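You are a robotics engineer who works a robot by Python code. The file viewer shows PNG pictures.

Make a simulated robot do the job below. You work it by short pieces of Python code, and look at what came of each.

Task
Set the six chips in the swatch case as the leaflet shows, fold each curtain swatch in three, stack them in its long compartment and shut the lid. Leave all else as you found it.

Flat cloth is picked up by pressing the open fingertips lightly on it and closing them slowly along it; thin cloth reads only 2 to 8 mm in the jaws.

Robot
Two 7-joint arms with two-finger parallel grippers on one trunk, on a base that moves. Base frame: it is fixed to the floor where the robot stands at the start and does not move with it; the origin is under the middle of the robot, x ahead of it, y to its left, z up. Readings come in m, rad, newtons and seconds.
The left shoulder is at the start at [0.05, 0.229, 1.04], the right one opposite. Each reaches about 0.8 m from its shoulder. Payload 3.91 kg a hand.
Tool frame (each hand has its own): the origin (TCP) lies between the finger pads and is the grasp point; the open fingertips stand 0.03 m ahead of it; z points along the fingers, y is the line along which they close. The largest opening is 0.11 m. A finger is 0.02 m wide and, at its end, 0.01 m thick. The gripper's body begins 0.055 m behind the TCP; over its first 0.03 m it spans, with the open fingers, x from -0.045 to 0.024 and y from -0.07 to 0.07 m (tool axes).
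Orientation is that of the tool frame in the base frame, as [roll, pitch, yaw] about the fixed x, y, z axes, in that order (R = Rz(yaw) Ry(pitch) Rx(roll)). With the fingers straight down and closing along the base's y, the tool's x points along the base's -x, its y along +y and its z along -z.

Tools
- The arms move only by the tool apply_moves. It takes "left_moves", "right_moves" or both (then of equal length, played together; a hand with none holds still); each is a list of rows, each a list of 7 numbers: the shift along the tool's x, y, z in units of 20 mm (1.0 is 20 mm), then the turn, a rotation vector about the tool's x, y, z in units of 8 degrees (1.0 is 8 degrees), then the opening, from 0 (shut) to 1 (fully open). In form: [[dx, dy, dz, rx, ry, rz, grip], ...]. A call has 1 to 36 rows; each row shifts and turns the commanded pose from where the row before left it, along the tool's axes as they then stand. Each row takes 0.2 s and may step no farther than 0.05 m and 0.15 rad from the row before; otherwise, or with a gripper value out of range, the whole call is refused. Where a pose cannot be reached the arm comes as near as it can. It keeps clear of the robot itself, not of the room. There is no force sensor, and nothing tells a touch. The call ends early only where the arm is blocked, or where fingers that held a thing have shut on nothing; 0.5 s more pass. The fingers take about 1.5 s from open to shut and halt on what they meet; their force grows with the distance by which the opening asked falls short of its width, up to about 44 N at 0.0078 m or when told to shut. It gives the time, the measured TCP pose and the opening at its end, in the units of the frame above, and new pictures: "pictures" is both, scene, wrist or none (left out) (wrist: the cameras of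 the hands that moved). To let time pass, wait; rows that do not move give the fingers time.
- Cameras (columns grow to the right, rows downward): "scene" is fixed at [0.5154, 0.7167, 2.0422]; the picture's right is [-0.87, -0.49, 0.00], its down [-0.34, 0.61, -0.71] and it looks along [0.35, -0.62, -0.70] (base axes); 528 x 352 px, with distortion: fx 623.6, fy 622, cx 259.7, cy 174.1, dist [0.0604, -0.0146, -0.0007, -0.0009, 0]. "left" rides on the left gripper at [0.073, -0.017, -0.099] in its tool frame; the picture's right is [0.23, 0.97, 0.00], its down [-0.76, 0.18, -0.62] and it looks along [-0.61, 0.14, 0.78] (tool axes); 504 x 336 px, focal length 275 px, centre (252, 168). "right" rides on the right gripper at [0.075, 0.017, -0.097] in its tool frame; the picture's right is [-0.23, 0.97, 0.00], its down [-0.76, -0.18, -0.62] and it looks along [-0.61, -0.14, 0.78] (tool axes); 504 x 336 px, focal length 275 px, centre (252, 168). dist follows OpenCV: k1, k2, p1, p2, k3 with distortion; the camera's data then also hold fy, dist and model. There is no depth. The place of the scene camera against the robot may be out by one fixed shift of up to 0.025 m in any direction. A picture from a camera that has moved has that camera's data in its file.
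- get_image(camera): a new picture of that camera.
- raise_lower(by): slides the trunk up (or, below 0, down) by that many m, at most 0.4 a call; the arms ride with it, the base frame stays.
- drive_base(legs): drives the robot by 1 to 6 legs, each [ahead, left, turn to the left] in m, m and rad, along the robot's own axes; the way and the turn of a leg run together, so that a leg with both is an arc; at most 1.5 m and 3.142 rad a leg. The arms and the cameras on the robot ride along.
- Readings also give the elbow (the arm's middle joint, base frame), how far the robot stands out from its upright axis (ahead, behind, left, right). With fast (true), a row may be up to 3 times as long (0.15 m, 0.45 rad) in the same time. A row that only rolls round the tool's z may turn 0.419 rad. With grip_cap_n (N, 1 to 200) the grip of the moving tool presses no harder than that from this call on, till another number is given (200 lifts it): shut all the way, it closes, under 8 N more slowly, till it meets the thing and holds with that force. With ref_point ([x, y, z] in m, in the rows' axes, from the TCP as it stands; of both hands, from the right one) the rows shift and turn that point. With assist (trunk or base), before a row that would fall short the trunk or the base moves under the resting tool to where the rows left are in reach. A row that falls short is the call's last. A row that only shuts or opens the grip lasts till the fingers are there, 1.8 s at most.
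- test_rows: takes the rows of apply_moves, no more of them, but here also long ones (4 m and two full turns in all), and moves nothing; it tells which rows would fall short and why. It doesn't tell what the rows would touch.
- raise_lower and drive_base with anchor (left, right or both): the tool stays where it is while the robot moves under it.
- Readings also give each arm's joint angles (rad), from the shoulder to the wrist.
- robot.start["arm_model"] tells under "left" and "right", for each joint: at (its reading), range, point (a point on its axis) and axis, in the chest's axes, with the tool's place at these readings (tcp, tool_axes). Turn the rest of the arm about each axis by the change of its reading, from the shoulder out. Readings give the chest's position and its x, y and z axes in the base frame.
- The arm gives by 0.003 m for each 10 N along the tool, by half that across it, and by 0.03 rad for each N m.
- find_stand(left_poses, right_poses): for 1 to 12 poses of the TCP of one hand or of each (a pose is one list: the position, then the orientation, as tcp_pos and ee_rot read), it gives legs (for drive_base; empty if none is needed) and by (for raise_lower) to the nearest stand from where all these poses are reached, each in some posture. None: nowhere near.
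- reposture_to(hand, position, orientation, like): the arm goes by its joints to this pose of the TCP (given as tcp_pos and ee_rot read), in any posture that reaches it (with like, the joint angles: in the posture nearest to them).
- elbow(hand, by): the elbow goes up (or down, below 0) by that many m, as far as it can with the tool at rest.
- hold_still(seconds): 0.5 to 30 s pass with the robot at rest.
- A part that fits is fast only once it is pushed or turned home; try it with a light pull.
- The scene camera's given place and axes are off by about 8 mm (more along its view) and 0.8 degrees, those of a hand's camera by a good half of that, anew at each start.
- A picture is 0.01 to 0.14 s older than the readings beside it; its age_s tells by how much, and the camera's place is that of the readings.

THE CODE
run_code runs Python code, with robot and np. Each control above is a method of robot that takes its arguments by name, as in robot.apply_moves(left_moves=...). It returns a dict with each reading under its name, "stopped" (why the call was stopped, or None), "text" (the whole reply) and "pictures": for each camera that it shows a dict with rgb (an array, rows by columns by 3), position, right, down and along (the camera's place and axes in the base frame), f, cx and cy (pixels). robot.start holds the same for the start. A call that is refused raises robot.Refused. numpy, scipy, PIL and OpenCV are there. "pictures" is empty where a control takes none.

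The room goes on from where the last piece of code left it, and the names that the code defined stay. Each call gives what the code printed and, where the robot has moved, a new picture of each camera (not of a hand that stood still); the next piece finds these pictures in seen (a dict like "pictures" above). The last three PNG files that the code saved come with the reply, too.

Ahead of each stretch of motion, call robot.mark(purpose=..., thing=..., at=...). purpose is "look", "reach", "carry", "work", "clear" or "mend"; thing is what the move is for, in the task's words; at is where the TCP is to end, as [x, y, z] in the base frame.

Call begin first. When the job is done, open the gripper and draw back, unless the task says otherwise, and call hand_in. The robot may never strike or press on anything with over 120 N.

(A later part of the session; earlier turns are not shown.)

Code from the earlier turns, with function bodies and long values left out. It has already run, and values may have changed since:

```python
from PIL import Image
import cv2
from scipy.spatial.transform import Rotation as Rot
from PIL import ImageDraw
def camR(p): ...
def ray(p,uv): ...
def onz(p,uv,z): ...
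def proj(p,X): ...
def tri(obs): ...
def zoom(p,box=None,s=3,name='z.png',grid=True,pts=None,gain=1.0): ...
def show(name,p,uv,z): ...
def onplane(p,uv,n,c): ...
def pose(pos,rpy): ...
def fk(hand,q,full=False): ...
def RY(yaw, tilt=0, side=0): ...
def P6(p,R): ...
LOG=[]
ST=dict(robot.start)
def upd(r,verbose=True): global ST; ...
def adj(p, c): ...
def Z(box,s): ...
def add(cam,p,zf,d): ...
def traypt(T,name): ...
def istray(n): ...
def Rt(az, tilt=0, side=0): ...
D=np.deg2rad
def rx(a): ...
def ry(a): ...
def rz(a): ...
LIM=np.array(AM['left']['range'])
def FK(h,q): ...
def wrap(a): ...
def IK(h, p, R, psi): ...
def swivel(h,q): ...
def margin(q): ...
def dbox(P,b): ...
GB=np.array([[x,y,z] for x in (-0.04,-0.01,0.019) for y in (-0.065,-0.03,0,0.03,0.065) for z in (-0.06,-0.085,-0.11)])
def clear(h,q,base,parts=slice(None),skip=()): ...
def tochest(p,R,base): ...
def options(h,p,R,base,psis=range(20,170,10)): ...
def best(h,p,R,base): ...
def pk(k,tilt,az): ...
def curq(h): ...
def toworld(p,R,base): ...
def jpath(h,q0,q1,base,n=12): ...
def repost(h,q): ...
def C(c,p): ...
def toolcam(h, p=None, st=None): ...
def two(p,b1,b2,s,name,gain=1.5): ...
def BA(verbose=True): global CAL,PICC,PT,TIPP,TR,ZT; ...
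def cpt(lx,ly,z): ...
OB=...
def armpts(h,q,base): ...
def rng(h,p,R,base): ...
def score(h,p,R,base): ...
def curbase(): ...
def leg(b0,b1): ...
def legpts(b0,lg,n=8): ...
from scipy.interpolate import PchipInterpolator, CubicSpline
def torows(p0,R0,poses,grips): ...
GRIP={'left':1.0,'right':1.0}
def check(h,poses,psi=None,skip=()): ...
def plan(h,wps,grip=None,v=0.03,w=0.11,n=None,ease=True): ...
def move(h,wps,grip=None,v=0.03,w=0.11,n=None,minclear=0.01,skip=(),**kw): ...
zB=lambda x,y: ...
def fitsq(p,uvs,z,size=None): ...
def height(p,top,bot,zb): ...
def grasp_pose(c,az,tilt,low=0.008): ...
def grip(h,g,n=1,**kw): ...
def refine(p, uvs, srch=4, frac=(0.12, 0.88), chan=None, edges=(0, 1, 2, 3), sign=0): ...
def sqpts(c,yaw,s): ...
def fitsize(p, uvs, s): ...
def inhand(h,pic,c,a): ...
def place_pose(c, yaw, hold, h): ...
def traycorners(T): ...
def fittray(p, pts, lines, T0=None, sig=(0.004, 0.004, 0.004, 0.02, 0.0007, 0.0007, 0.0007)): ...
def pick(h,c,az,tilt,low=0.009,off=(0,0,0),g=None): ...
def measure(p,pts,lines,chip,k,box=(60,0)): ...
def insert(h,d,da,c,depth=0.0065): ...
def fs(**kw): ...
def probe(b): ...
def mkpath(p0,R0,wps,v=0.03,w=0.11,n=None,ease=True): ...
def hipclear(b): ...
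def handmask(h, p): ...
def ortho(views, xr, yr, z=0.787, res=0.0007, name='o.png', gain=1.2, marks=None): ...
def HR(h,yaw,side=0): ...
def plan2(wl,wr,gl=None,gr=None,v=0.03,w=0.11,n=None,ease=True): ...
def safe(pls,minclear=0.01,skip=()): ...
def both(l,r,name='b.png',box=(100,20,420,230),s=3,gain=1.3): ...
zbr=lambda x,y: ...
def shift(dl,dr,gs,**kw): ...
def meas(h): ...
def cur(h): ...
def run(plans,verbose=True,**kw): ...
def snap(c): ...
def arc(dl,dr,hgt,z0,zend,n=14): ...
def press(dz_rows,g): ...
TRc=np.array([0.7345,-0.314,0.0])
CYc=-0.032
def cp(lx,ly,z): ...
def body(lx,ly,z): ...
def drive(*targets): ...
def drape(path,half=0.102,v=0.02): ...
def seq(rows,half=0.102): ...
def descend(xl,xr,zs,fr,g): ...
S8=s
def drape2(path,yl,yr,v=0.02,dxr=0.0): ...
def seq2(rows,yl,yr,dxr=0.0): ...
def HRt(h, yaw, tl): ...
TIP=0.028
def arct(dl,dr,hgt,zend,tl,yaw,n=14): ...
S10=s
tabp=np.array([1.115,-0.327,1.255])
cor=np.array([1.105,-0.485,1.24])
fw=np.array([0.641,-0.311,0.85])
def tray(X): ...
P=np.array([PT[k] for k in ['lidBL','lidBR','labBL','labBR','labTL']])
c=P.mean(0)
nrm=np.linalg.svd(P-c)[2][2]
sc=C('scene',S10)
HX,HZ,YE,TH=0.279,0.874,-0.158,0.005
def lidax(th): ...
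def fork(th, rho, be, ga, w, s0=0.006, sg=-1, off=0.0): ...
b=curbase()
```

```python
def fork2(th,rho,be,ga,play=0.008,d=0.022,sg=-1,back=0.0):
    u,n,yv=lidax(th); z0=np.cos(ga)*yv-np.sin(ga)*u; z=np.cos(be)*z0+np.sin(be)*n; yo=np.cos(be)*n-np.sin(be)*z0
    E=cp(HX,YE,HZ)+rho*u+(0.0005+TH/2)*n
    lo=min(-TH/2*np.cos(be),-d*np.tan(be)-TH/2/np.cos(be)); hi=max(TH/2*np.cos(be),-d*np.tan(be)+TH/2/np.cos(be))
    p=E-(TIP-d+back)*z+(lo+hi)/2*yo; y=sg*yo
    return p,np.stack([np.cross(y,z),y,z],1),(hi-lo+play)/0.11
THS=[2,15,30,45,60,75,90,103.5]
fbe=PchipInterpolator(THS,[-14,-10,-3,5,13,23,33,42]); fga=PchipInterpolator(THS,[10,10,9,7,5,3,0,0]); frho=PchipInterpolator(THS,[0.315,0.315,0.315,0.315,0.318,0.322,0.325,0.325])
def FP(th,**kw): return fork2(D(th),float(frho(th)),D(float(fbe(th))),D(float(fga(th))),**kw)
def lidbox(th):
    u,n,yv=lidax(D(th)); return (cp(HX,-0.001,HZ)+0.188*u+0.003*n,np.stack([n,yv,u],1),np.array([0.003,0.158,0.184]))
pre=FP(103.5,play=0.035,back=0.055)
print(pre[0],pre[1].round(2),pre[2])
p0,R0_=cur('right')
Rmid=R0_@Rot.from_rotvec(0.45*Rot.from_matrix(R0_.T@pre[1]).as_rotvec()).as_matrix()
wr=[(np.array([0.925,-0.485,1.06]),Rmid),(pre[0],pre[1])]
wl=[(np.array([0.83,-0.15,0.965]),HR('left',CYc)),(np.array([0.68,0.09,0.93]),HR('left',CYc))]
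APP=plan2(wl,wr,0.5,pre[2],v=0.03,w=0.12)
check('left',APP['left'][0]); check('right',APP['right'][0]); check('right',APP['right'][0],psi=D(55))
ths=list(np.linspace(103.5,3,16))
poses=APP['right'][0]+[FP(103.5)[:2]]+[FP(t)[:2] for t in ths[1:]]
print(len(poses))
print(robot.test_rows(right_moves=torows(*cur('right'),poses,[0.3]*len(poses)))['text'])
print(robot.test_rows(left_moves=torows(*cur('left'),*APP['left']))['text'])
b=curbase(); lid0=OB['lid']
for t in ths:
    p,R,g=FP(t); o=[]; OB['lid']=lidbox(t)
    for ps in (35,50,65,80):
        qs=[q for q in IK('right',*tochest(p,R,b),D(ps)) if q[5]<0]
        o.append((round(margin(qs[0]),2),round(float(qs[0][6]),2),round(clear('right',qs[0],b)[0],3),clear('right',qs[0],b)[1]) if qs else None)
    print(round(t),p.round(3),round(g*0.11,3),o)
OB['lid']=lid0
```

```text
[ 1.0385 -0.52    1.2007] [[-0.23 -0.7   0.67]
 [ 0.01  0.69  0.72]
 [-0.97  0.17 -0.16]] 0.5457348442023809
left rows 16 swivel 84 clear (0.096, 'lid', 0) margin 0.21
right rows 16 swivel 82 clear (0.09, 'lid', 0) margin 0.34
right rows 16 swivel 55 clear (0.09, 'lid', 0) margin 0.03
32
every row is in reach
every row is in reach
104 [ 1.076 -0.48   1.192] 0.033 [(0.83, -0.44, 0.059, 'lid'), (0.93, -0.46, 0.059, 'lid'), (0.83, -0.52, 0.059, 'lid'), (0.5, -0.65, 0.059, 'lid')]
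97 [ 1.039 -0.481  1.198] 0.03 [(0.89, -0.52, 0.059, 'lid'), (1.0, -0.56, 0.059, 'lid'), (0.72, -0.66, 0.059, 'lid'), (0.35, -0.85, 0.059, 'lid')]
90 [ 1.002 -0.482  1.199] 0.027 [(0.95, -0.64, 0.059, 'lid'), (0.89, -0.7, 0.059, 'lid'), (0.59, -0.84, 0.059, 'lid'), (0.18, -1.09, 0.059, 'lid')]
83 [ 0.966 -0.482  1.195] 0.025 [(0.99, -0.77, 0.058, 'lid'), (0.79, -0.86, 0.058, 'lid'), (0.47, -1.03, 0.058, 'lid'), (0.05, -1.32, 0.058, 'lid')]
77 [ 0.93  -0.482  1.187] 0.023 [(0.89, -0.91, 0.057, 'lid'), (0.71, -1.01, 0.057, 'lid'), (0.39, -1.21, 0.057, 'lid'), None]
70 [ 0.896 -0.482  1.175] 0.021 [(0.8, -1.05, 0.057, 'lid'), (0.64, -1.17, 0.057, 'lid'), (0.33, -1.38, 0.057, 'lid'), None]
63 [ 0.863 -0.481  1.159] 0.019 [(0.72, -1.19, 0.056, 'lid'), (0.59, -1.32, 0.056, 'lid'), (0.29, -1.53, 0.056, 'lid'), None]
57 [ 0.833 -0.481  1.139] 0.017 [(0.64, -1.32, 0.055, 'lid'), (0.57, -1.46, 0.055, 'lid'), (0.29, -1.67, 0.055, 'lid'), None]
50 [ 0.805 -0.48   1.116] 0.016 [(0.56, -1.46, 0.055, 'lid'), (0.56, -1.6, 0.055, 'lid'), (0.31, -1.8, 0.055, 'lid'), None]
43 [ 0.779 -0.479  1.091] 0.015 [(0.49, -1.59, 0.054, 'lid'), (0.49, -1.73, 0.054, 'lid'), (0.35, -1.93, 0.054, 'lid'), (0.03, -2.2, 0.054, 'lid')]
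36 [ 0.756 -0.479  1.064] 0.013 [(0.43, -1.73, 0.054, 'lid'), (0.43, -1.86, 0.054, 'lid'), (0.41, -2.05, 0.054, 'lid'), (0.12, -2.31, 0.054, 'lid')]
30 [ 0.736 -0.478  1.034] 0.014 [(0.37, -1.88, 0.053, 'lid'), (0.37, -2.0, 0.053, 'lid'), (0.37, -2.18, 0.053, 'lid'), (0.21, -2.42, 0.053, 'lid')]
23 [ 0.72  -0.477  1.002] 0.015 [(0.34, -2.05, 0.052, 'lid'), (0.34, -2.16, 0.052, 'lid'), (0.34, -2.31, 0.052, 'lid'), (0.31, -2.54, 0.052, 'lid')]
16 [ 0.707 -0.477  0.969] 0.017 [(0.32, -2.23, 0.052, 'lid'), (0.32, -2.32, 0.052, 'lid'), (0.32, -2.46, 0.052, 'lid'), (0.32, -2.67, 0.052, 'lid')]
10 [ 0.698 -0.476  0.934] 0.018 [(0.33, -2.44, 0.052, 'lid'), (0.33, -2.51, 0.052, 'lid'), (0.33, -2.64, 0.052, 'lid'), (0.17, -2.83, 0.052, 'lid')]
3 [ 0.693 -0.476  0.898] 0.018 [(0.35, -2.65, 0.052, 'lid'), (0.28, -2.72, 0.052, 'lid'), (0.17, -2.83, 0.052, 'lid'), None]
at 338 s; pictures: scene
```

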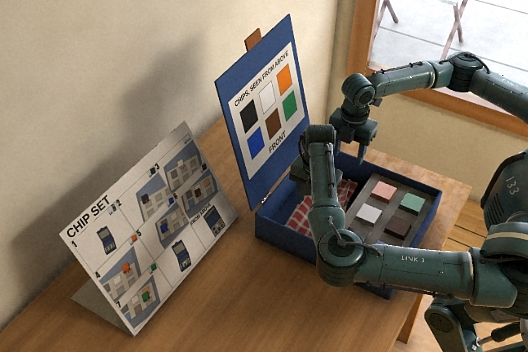

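```python
robot.mark(purpose='reach',thing='lid of the swatch case',at=FP(103.5)[0].round(3).tolist())
run(safe(APP))
s=snap('scene'); r=snap('right'); L0=(s,r)
u,n,yv=lidax(D(103.5))
edge=np.array([cp(HX,YE,HZ)+rho*u+b_*n for rho in (0.25,0.28,0.31,0.34,0.372) for b_ in (0.0005,0.0055)])
zoom(r,None,3,'zl3.png',gain=1.3,grid=False,pts=proj(C('right',r),edge))
zoom(s,(240,130,470,320),5,'zl4.png',gain=1.3,grid=False)
print(curq('right'))
```

```text
left rows 16 swivel 84 clear (0.096, 'lid', 0) margin 0.21
right rows 16 swivel 82 clear (0.09, 'lid', 0) margin 0.34
left t 341.9 at [0.6801 0.0903 0.9305] err [0.0001 0.0003 0.0005] ang [ 0.    0.03 -0.1 ] w 0.0547 swivel 93 margin 0.25 chest 1.13
right t 341.9 at [ 1.0389 -0.5206  1.2007] err [ 0.0004 -0.0006  0.    ] ang [ 0.19  0.12 -0.01] w 0.0605 swivel 54 margin 1.01 chest 1.13
[ 1.347  0.707 -0.796  1.243  1.855 -0.822 -0.417]
at 342 s; pictures: scene, right, left, zl3.png, zl4.png
```

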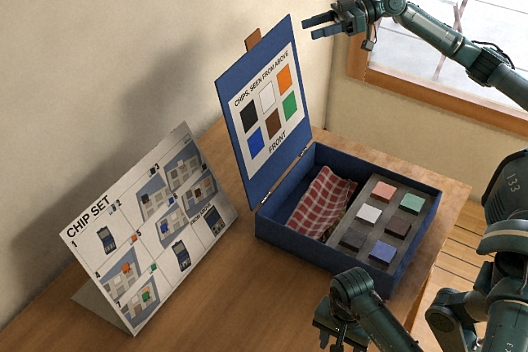

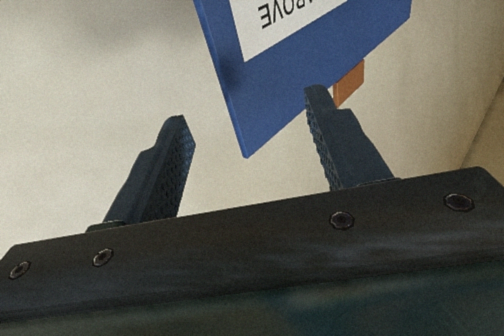

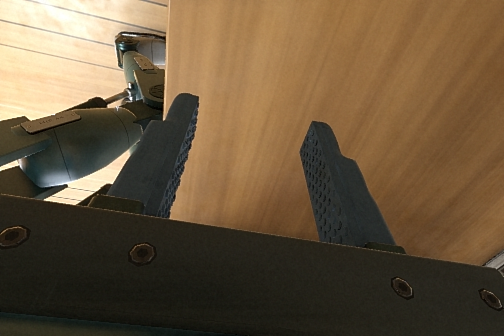

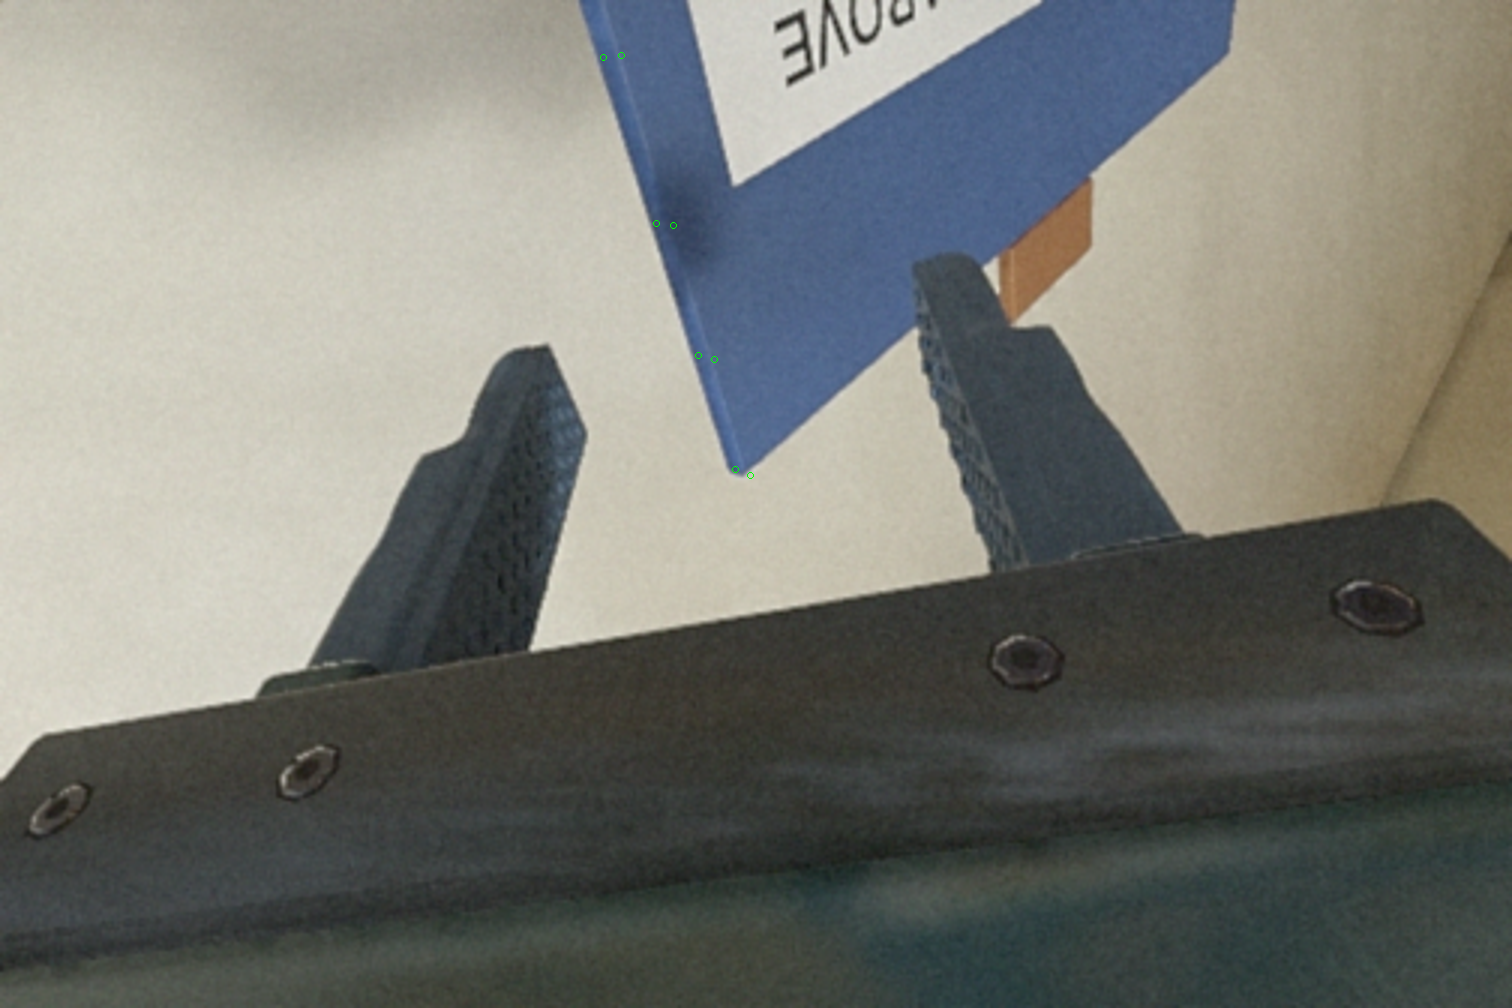

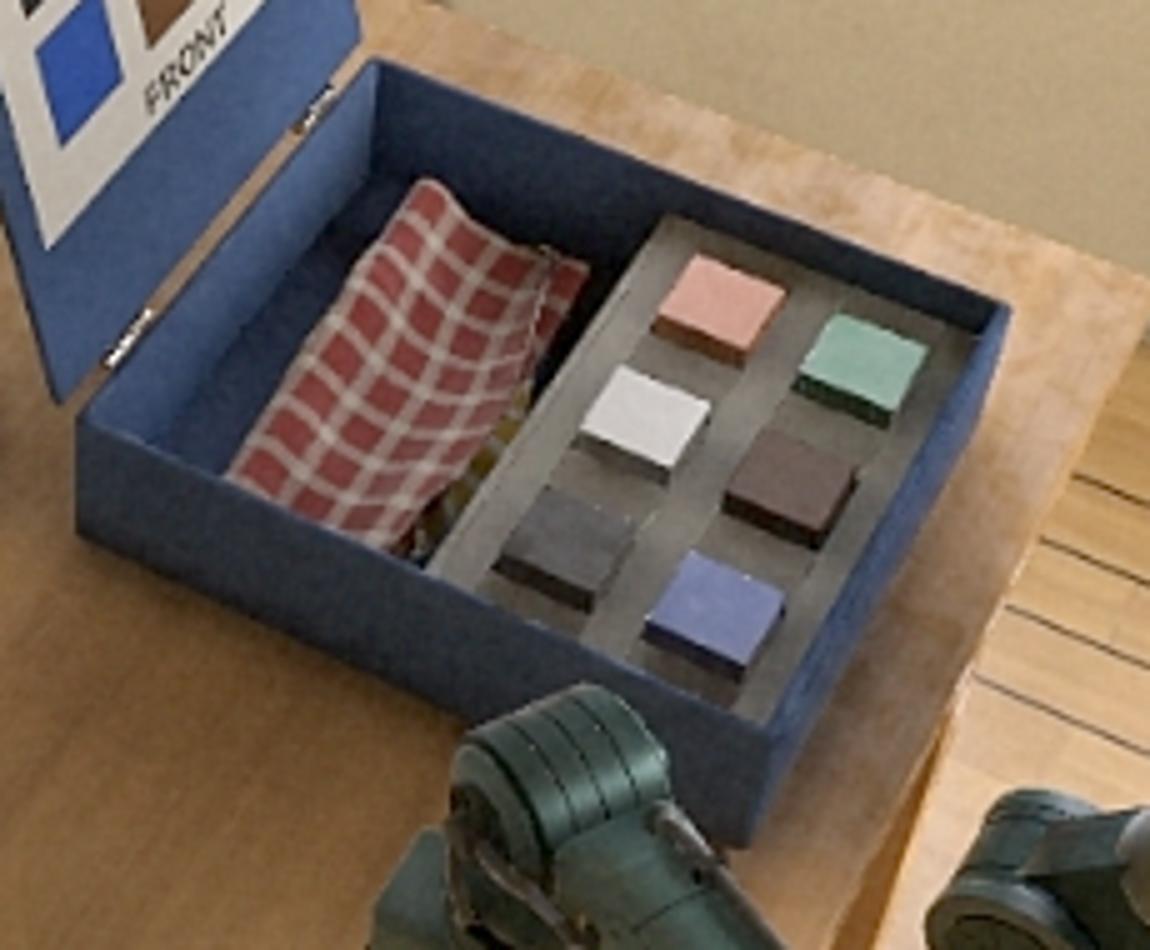

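```python
robot.mark(purpose='work',thing='lid of the swatch case',at=FP(78)[0].round(3).tolist())
rows=[FP(103.5,play=pl_,back=bk) for pl_,bk in ((0.033,0.045),(0.027,0.028),(0.02,0.012),(0.014,0.003),(0.011,0.0))]+[FP(t,play=0.010) for t in (102.5,100.5,97.5,94,90.5,87,83.5,80.5,78.5)]
pl={'right':([x[:2] for x in rows],[x[2] for x in rows])}
print(robot.test_rows(right_moves=torows(*cur('right'),*pl['right']))['text'])
run(pl)
s=snap('scene'); r=snap('right'); L1=(s,r)
def edgepts(th):
    u,n,yv=lidax(D(th)); return np.array([cp(HX,YE,HZ)+rho*u+b_*n for rho in (0.25,0.28,0.31,0.34,0.372) for b_ in (0.0005,0.0055)])
zoom(r,(100,0,420,230),4,'zl5.png',gain=1.3,grid=False,pts=proj(C('right',r),edgepts(78.5)))
casepts=np.array([PT[k] for k in ('caseBLt','caseFRt','caseFLb')])
zoom(s,(240,130,470,320),4,'zl6.png',gain=1.3,grid=False,pts=proj(C('scene',s),casepts))
print(curq('right'))
```

```text
every row is in reach
right t 345.2 at [ 0.9396 -0.4823  1.1896] err [ 0.0002 -0.0006 -0.    ] ang [-0.22  0.04 -0.  ] w 0.0266 swivel 49 margin 0.76 chest 1.1299
[ 1.005  0.77  -0.522  1.595  2.103 -0.82  -0.972]
at 345 s; pictures: scene, right, zl5.png, zl6.png
```

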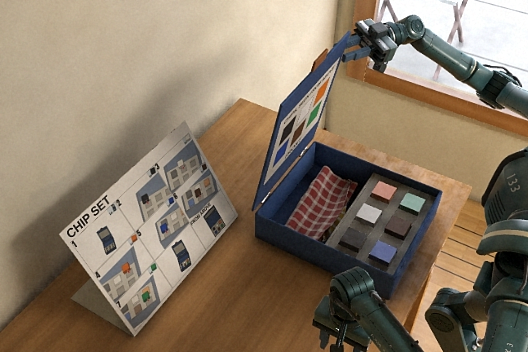

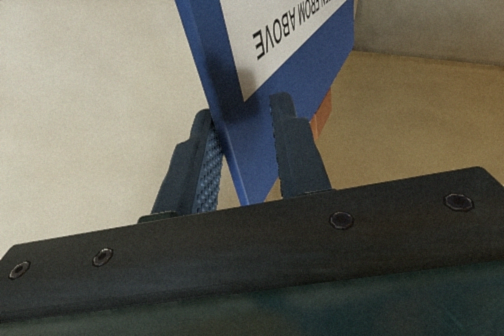

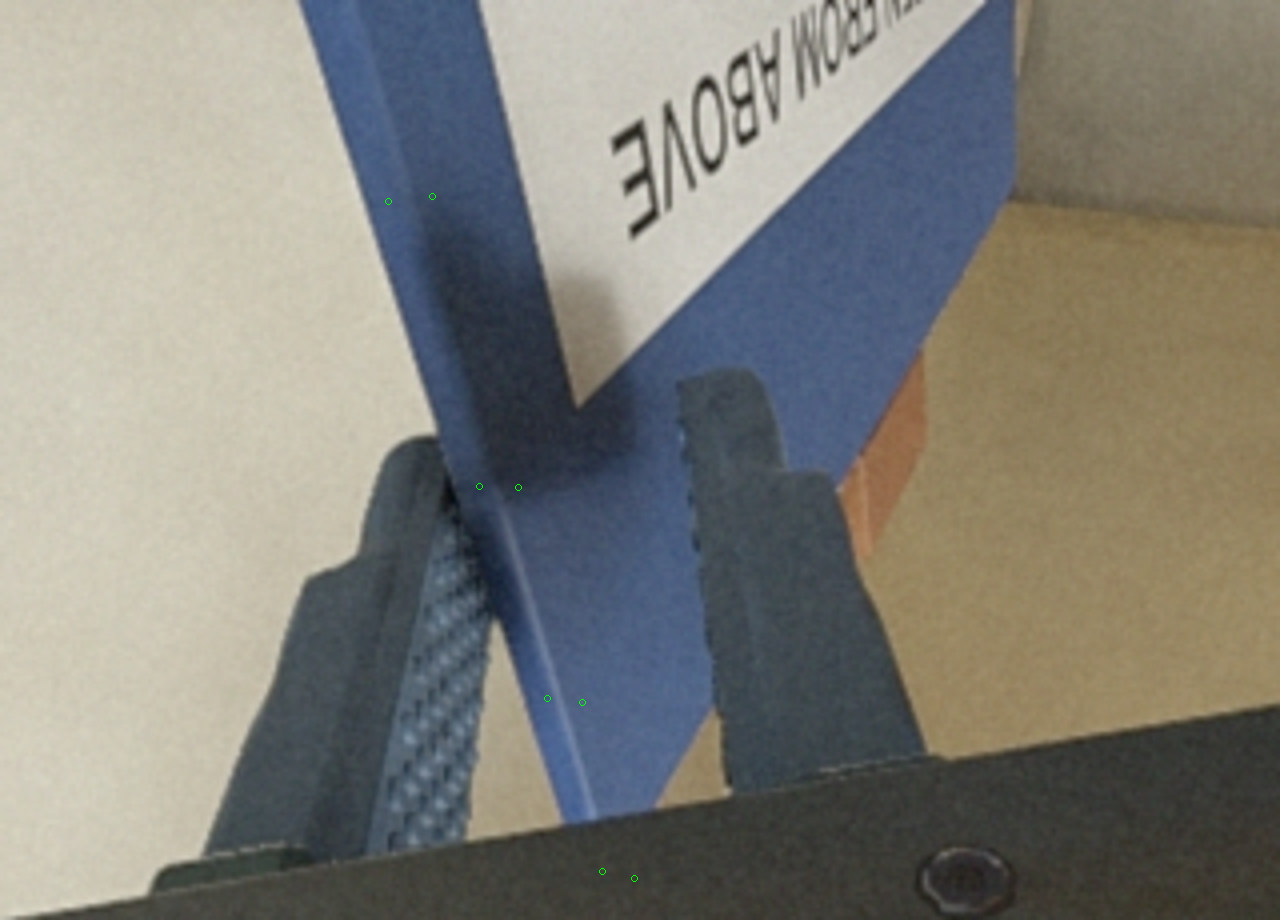

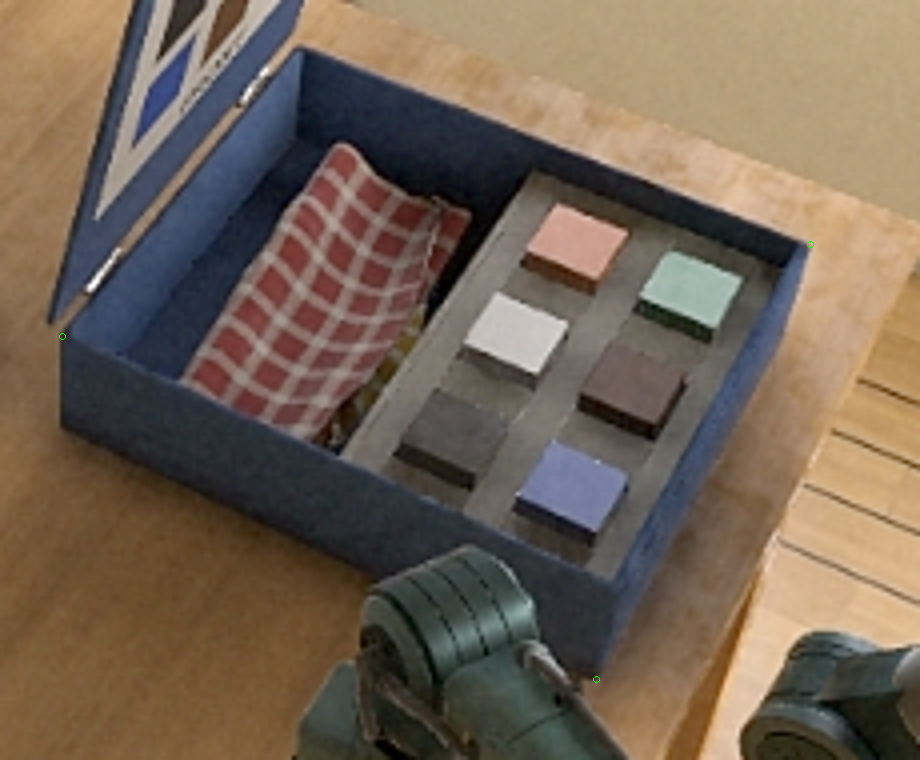

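```python
robot.mark(purpose='work',thing='lid of the swatch case',at=FP(6)[0].round(3).tolist())
N=20; vel=np.minimum(1,np.minimum(np.arange(N)+1,(N-np.arange(N))*0.7)/3.); ths=78.5-np.cumsum(vel)/vel.sum()*(78.5-6)
rows=[FP(t,play=0.010) for t in ths]
gs=[max(x[2],0.019/0.11) for x in rows]
pl={'right':([x[:2] for x in rows],gs)}
tt=robot.test_rows(right_moves=torows(*cur('right'),*pl['right']))['text']; print(tt,np.round(ths,1),np.round(gs,2))
assert tt.startswith('every')
run(pl)
s=snap('scene'); r=snap('right'); L2=(s,r)
zoom(r,None,3,'zl7.png',gain=1.5,grid=False,pts=proj(C('right',r),edgepts(6)))
zoom(s,(240,110,500,320),4,'zl8.png',gain=1.3,grid=False,pts=proj(C('scene',s),casepts))
print(curq('right'))
```

```text
every row is in reach [77.1 74.3 70.1 66.  61.8 57.6 53.4 49.2 45.  40.9 36.7 32.5 28.3 24.1
 19.9 15.8 11.9  8.9  7.   6. ] [0.23 0.22 0.21 0.2  0.19 0.18 0.17 0.17 0.17 0.17 0.17 0.17 0.17 0.17
 0.17 0.17 0.18 0.18 0.18 0.18]
right t 349.6 at [ 0.6952 -0.4762  0.9135] err [ 0.0004 -0.0002 -0.0004] ang [-0.04 -0.29 -0.03] w 0.0194 swivel 54 margin 0.33 chest 1.1299
[-0.244  0.766  0.051  2.155  1.965 -1.136 -2.676]
at 350 s; pictures: scene, right, zl7.png, zl8.png
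```

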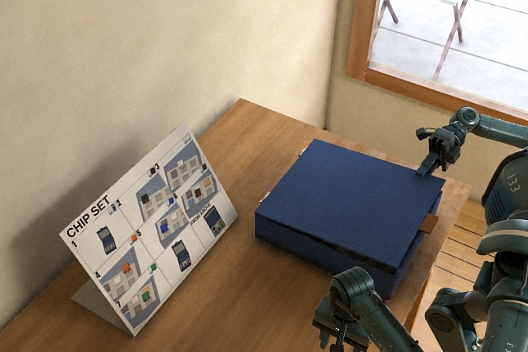

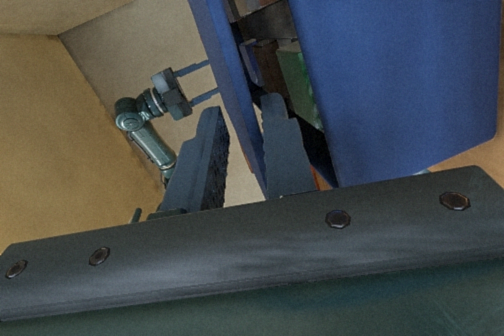

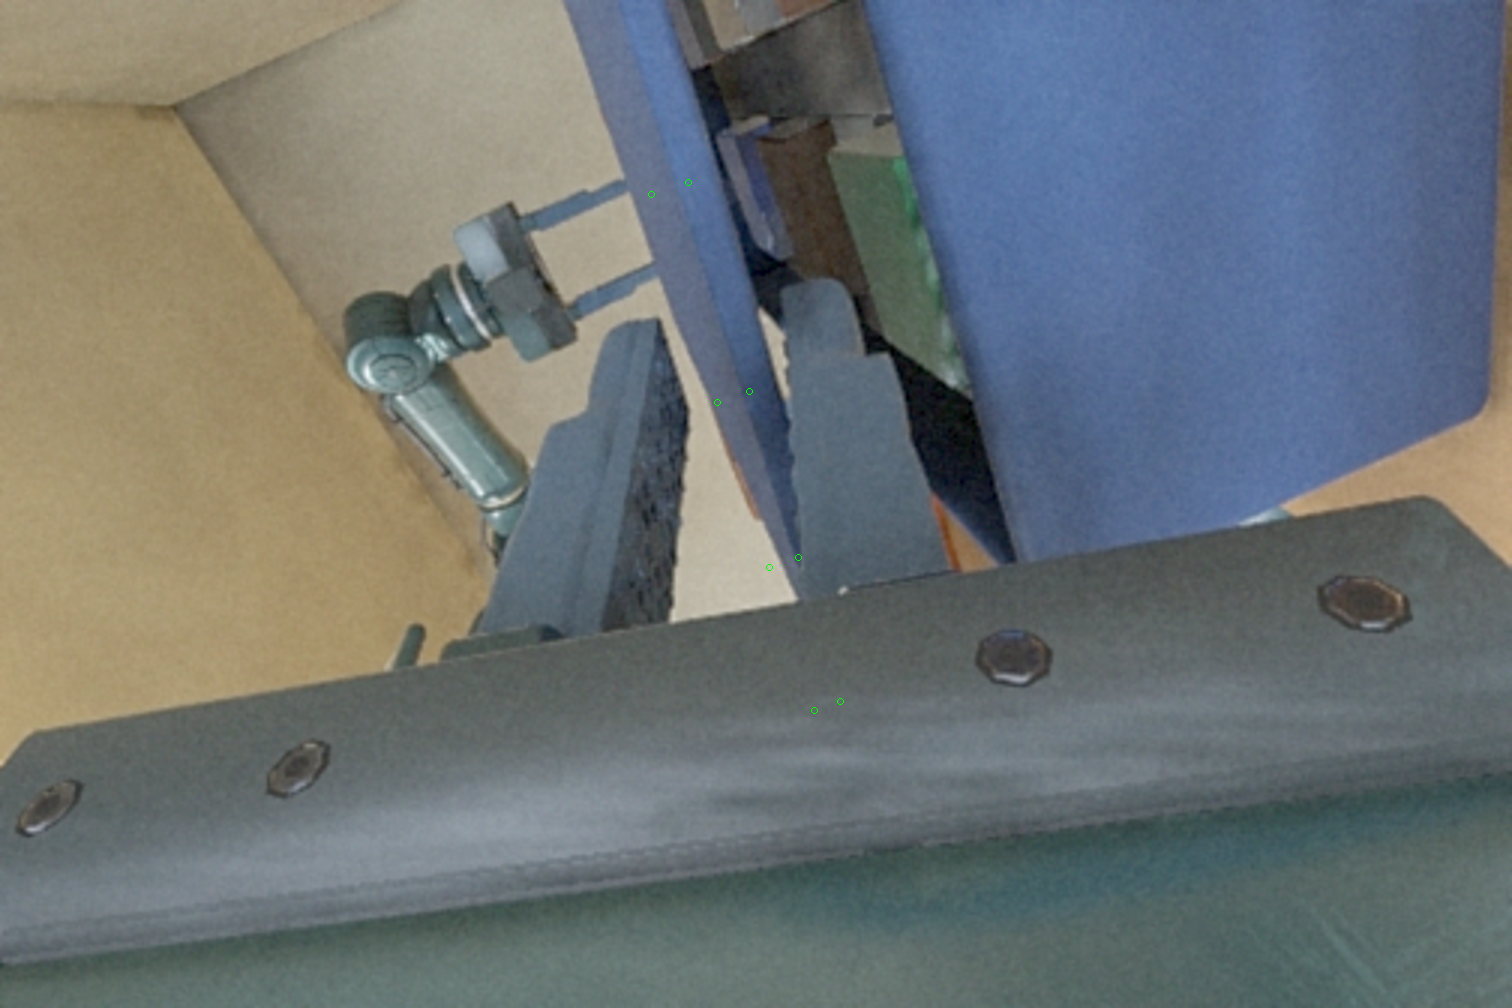

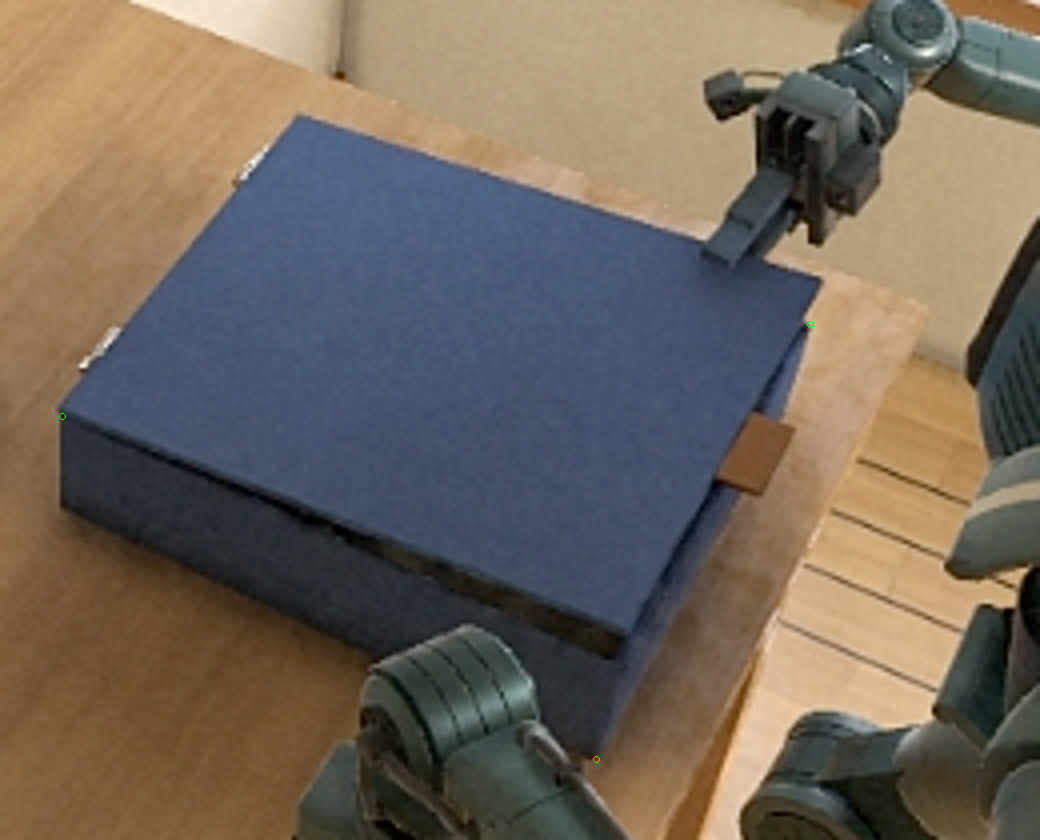

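```python
p,R=cur('right'); yv=lidax(0)[2]; g=GRIP['right']
steps=[(0.003,-0.003),(0.007,-0.007),(0.011,-0.0105),(0.015,-0.012),(0.019,-0.013),(0.024,-0.014),(0.032,-0.014),(0.044,-0.012),(0.054,-0.009),(0.06,-0.008)]
poses=[(p-yv*o+np.array([0,0,dz]),R) for o,dz in steps]
robot.mark(purpose='work',thing='lid of the swatch case',at=poses[-1][0].round(3).tolist())
pl={'right':(poses,[g]*len(poses))}
tt=robot.test_rows(right_moves=torows(*cur('right'),*pl['right']))['text']; print(tt); assert tt.startswith('every')
run(pl)
s=snap('scene'); r=snap('right'); L3=(s,r)
zoom(r,None,3,'zl9.png',gain=1.5,grid=False,pts=proj(C('right',r),edgepts(0)))
zoom(s,(240,110,500,320),4,'zl10.png',gain=1.3,grid=False,pts=proj(C('scene',s),casepts))
print(curq('right'))
```

```text
every row is in reach
right t 352.0 at [ 0.6929 -0.5367  0.906 ] err [-0.     -0.0007  0.0001] ang [-0.01 -0.12 -0.09] w 0.0191 swivel 58 margin 0.19 chest 1.1298
[-0.326  0.806  0.209  2.033  2.105 -1.272 -2.808]
at 352 s; pictures: scene, right, zl9.png, zl10.png
```

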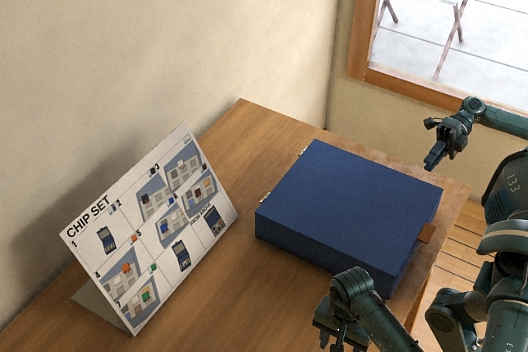

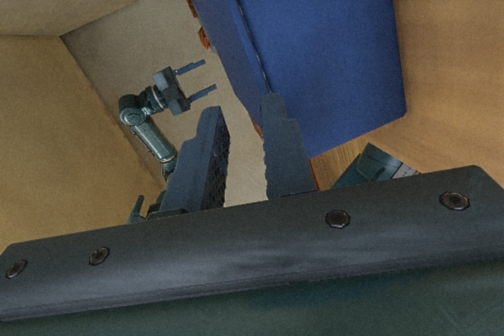

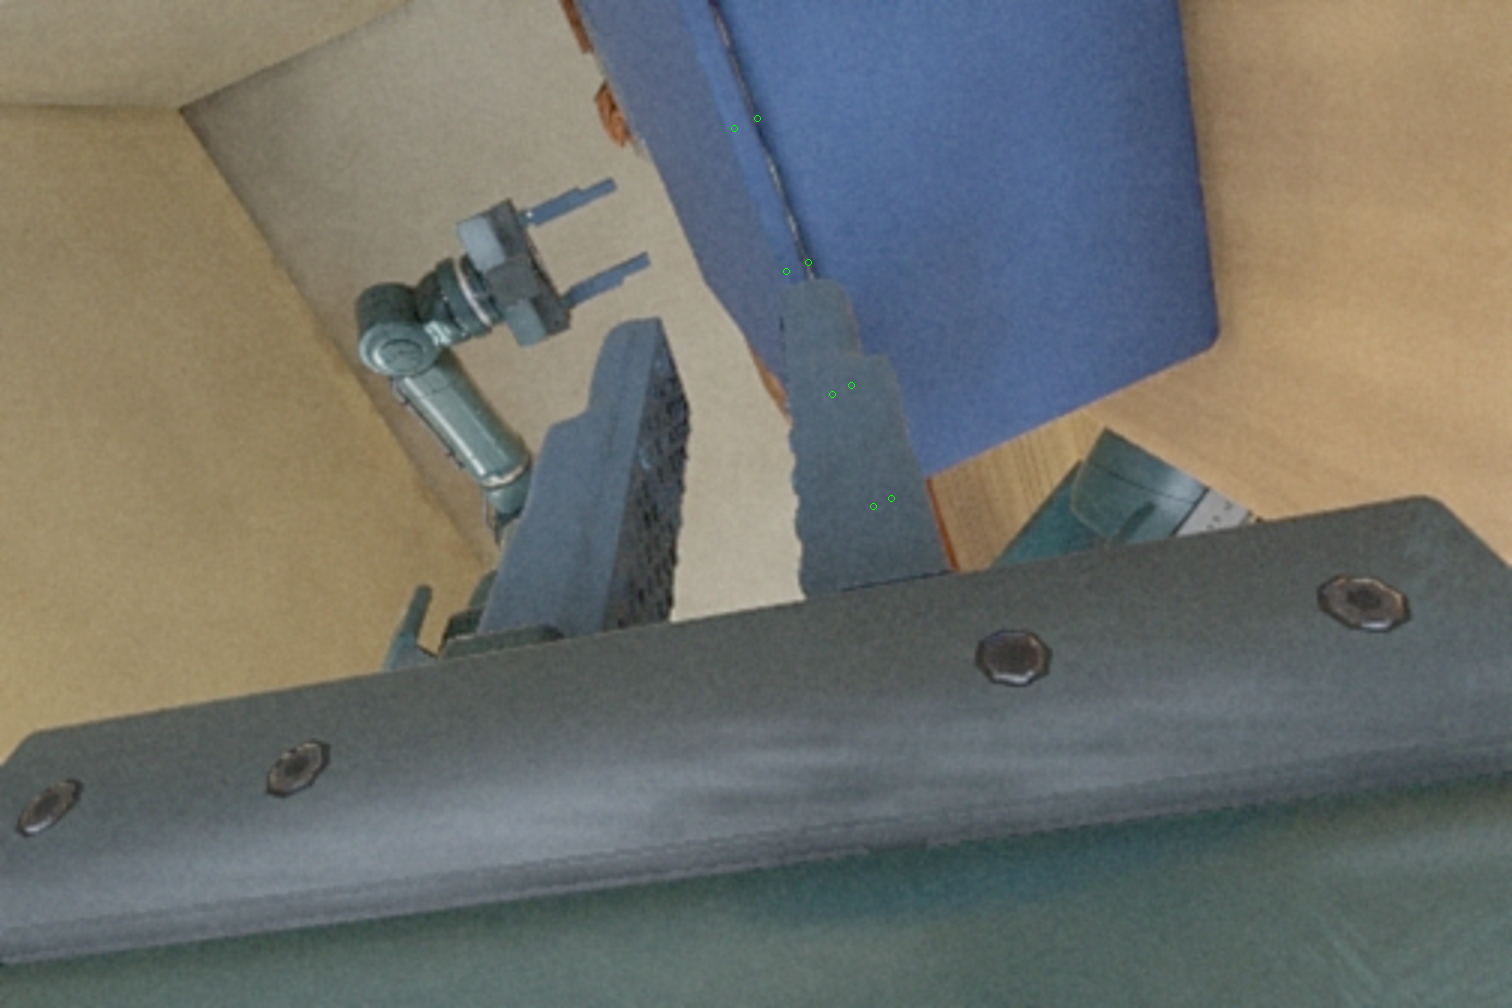

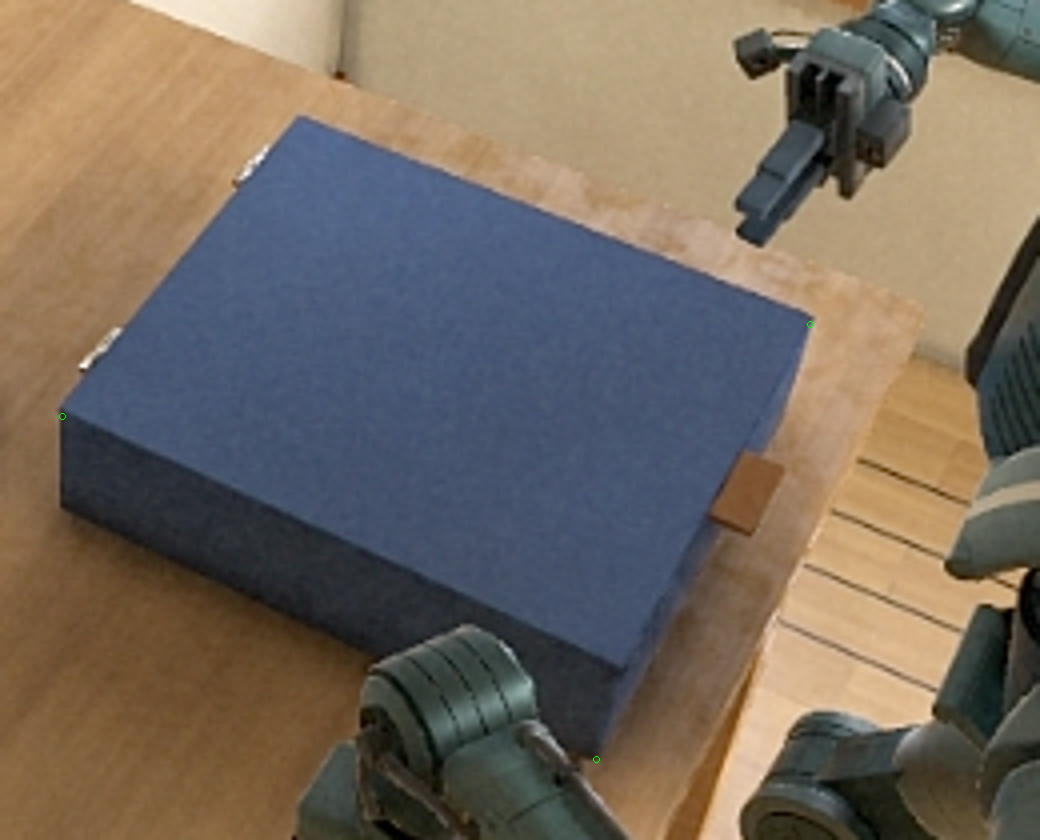

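```python
r=snap('right'); pc=C('right',r)
# side view of the right wall, rectified
xs=np.arange(-0.10,0.12,0.0002); zs=np.arange(0.895,0.85,-0.0002); Z,X=np.meshgrid(zs,xs,indexing='ij')
Pw=np.stack([X.ravel(),np.full(X.size,-0.158),Z.ravel()],1)@rz(CYc).T+np.array([TRc[0],TRc[1],0])
uv=proj(pc,Pw).astype(np.float32); rgb=(255*(r['rgb']/255.)**(1/1.5)).astype(np.uint8)
im=Image.fromarray(cv2.remap(rgb,uv[:,0].reshape(X.shape),uv[:,1].reshape(X.shape),cv2.INTER_CUBIC)); d=ImageDraw.Draw(im)
for z in np.arange(0.855,0.895,0.005): d.text((2,(0.895-z)/0.0002-5),'%.3f'%z,fill=(255,0,0))
for x in np.arange(-0.08,0.12,0.02): d.text(((x+0.10)/0.0002-10,2),'%.2f'%x,fill=(255,0,0))
im.save('seam.png')
zoom(r,(215,0,295,110),9,'seam2.png',gain=1.6,grid=False)
s=snap('scene'); zoom(s,(245,195,455,305),6,'seam3.png',gain=1.9,grid=False)
```

```text
at 352 s; pictures: seam.png, seam2.png, seam3.png
```

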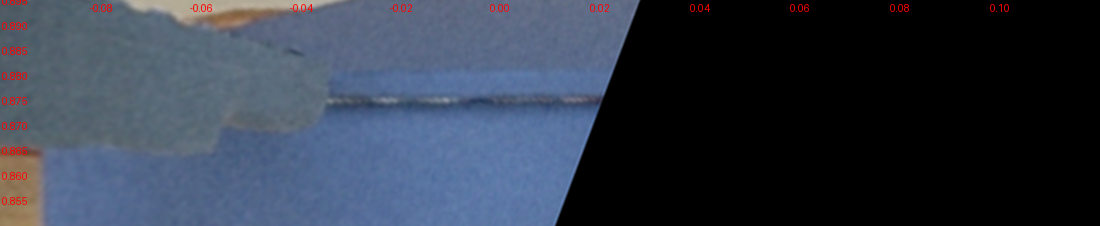

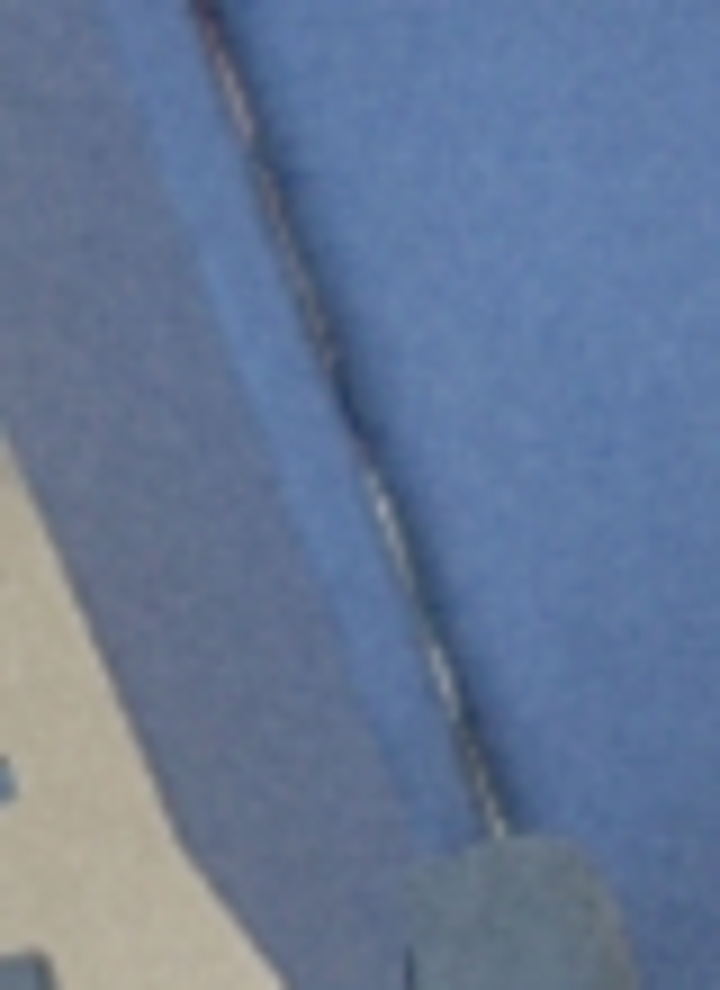

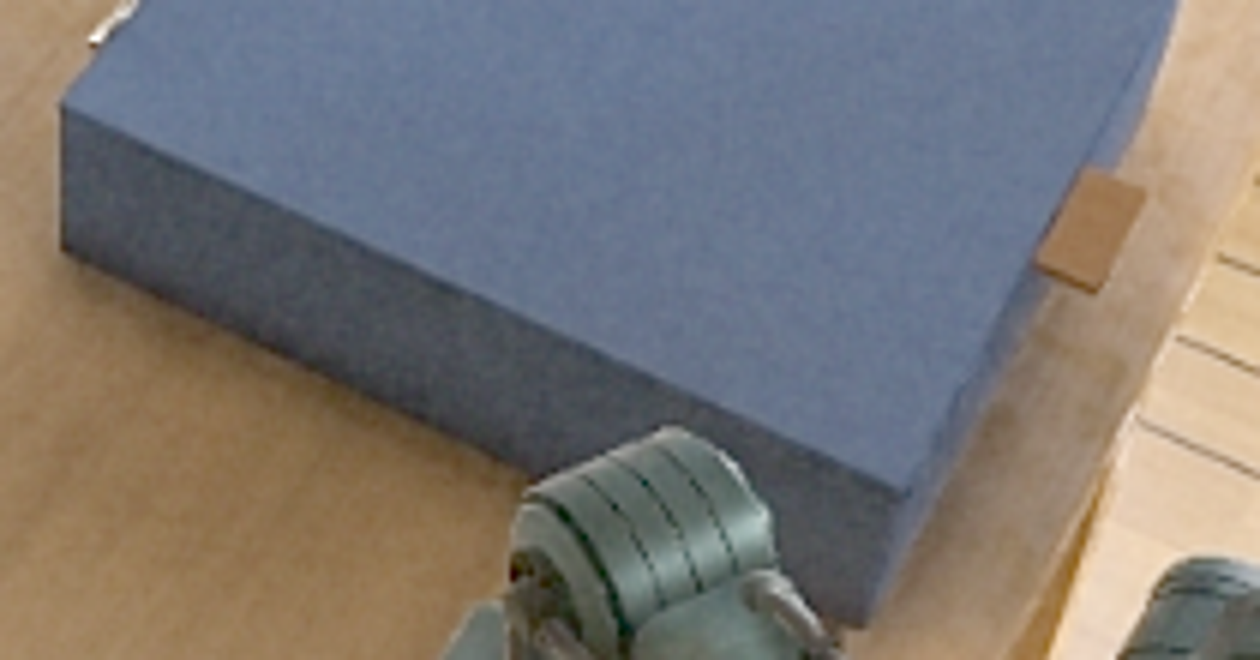

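```python
from scipy.ndimage import map_coordinates
def edgez(pic,xs,ly,z0=0.876):
    pc=C('scene',pic); img=pic['rgb'].astype(float); ch=img[...,0]-img[...,2]   # table is orange, case is blue
    out=[]
    for x in xs:
        zs=np.arange(z0-0.016,z0+0.018,0.0005); prof=0
        for dx in np.linspace(-0.015,0.015,13):
            Pw=np.array([cp(x+dx,ly,z) for z in zs]); uv=proj(pc,Pw); prof=prof+map_coordinates(ch,[uv[:,1],uv[:,0]],order=1)
        lo,hi=prof[:8].mean(),prof[-8:].mean(); t=(prof-lo)/(hi-lo); k=np.argmax(t>0.5)
        out.append(zs[k-1]+(0.5-t[k-1])/(t[k]-t[k-1])*0.0005)
    return np.array(out)
xs=np.arange(-0.065,0.25,0.03)
op=np.array([edgez(p,xs,-0.158) for p in (S8,S10,L0[0])])
cl=np.array([edgez(p,xs,-0.158) for p in [L3[0]]+[snap('scene') for i in range(3)]])
np.set_printoptions(precision=4,suppress=True,linewidth=160)
print(xs); print(op); print(cl); dz=cl.mean(0)-op.mean(0); print(dz*1000); print('slope deg',np.rad2deg(np.polyfit(xs,dz,1)[0]))
```

```text
[-0.065 -0.035 -0.005  0.025  0.055  0.085  0.115  0.145  0.175  0.205  0.235]
[[0.8743 0.8739 0.8742 0.8745 0.8742 0.8739 0.874  0.8739 0.8741 0.8739 0.8739]
 [0.8743 0.8739 0.8742 0.8744 0.8744 0.874  0.8741 0.8742 0.8742 0.874  0.8739]
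 [0.8737 0.8733 0.8741 0.8743 0.8741 0.8738 0.8738 0.874  0.8745 0.8742 0.8741]]
[[0.8812 0.8807 0.8809 0.881  0.8809 0.8812 0.8811 0.8813 0.8816 0.8812 0.8815]
 [0.8812 0.8808 0.8809 0.8809 0.8809 0.8812 0.8811 0.8813 0.8814 0.8812 0.8815]
 [0.881  0.8807 0.8809 0.881  0.8811 0.8812 0.8812 0.8813 0.8815 0.8812 0.8815]
 [0.8812 0.8808 0.881  0.881  0.881  0.8814 0.8812 0.8813 0.8815 0.8811 0.8815]]
[7.0782 7.0744 6.7808 6.5638 6.7366 7.3713 7.1736 7.2579 7.241  7.131  7.5499]
slope deg 0.10053849194075411
at 352 s; pictures: none, as the robot has not moved
```

```python
p,R=cur('right'); OB['lid']=lidbox(0)
Rn=Rot.from_rotvec(rz(CYc)@np.array([-D(25),0,0])).as_matrix()@R
print(Rn[:,2])
tgt=np.array([0.68,-0.625,0.965])
robot.mark(purpose='clear',thing='lid of the swatch case',at=tgt.tolist())
pl={'right':plan('right',[(tgt,Rn)],0.6,v=0.025)}
run(safe(pl))
s=snap('scene'); zoom(s,None,2,'final.png',gain=1.1,grid=False,pts=proj(C('scene',s),np.array([PT[k] for k in ('caseFLb','leafBL','leafBR','leafTL')])))
print(ST['left_grip_width'],ST['right_grip_width'])
```

```text
[ 0.1693  0.763  -0.6238]
right rows 7 swivel 58 clear (0.07, 'table', 0) margin 0.22
right t 353.9 at [ 0.6797 -0.6252  0.9653] err [-0.0003 -0.0002  0.0003] ang [-0.07  0.08  0.02] w 0.0662 swivel 65 margin 0.38 chest 1.1306
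0.0547 0.0662
at 354 s; pictures: scene, right, final.png
```

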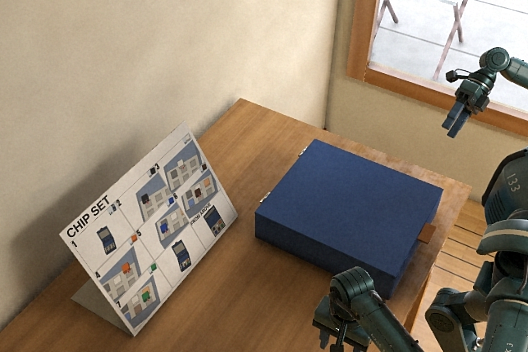

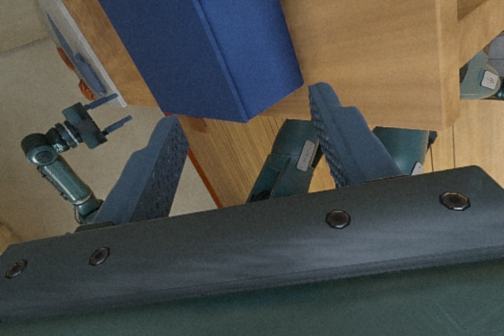

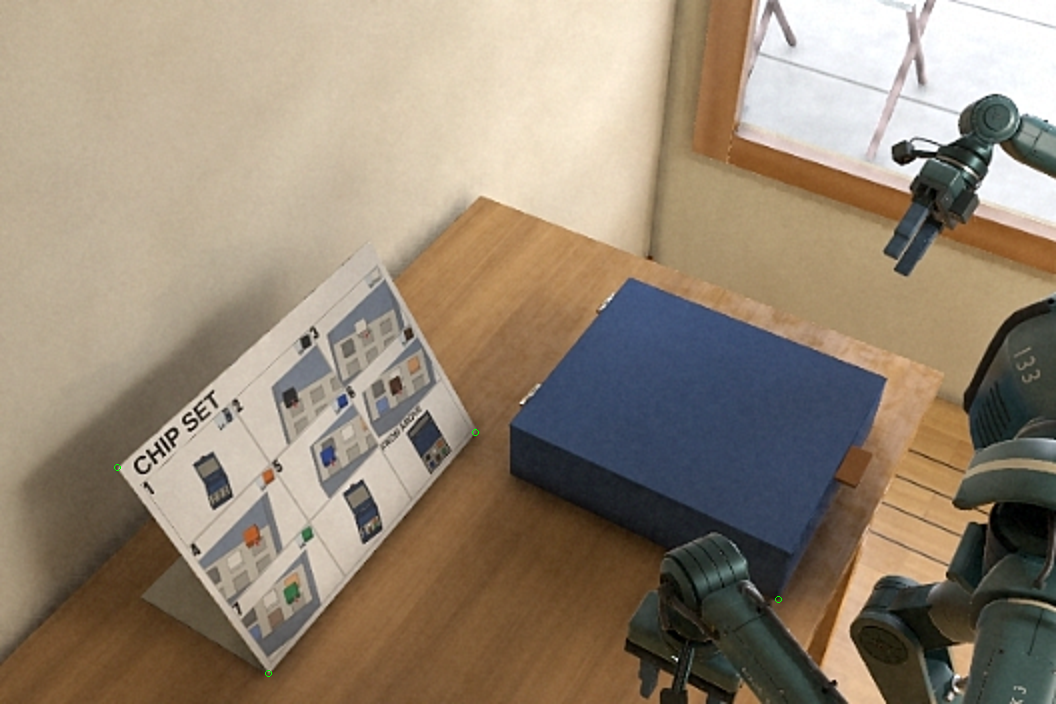

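Request:
hand_in()

```text
Handed in.
```

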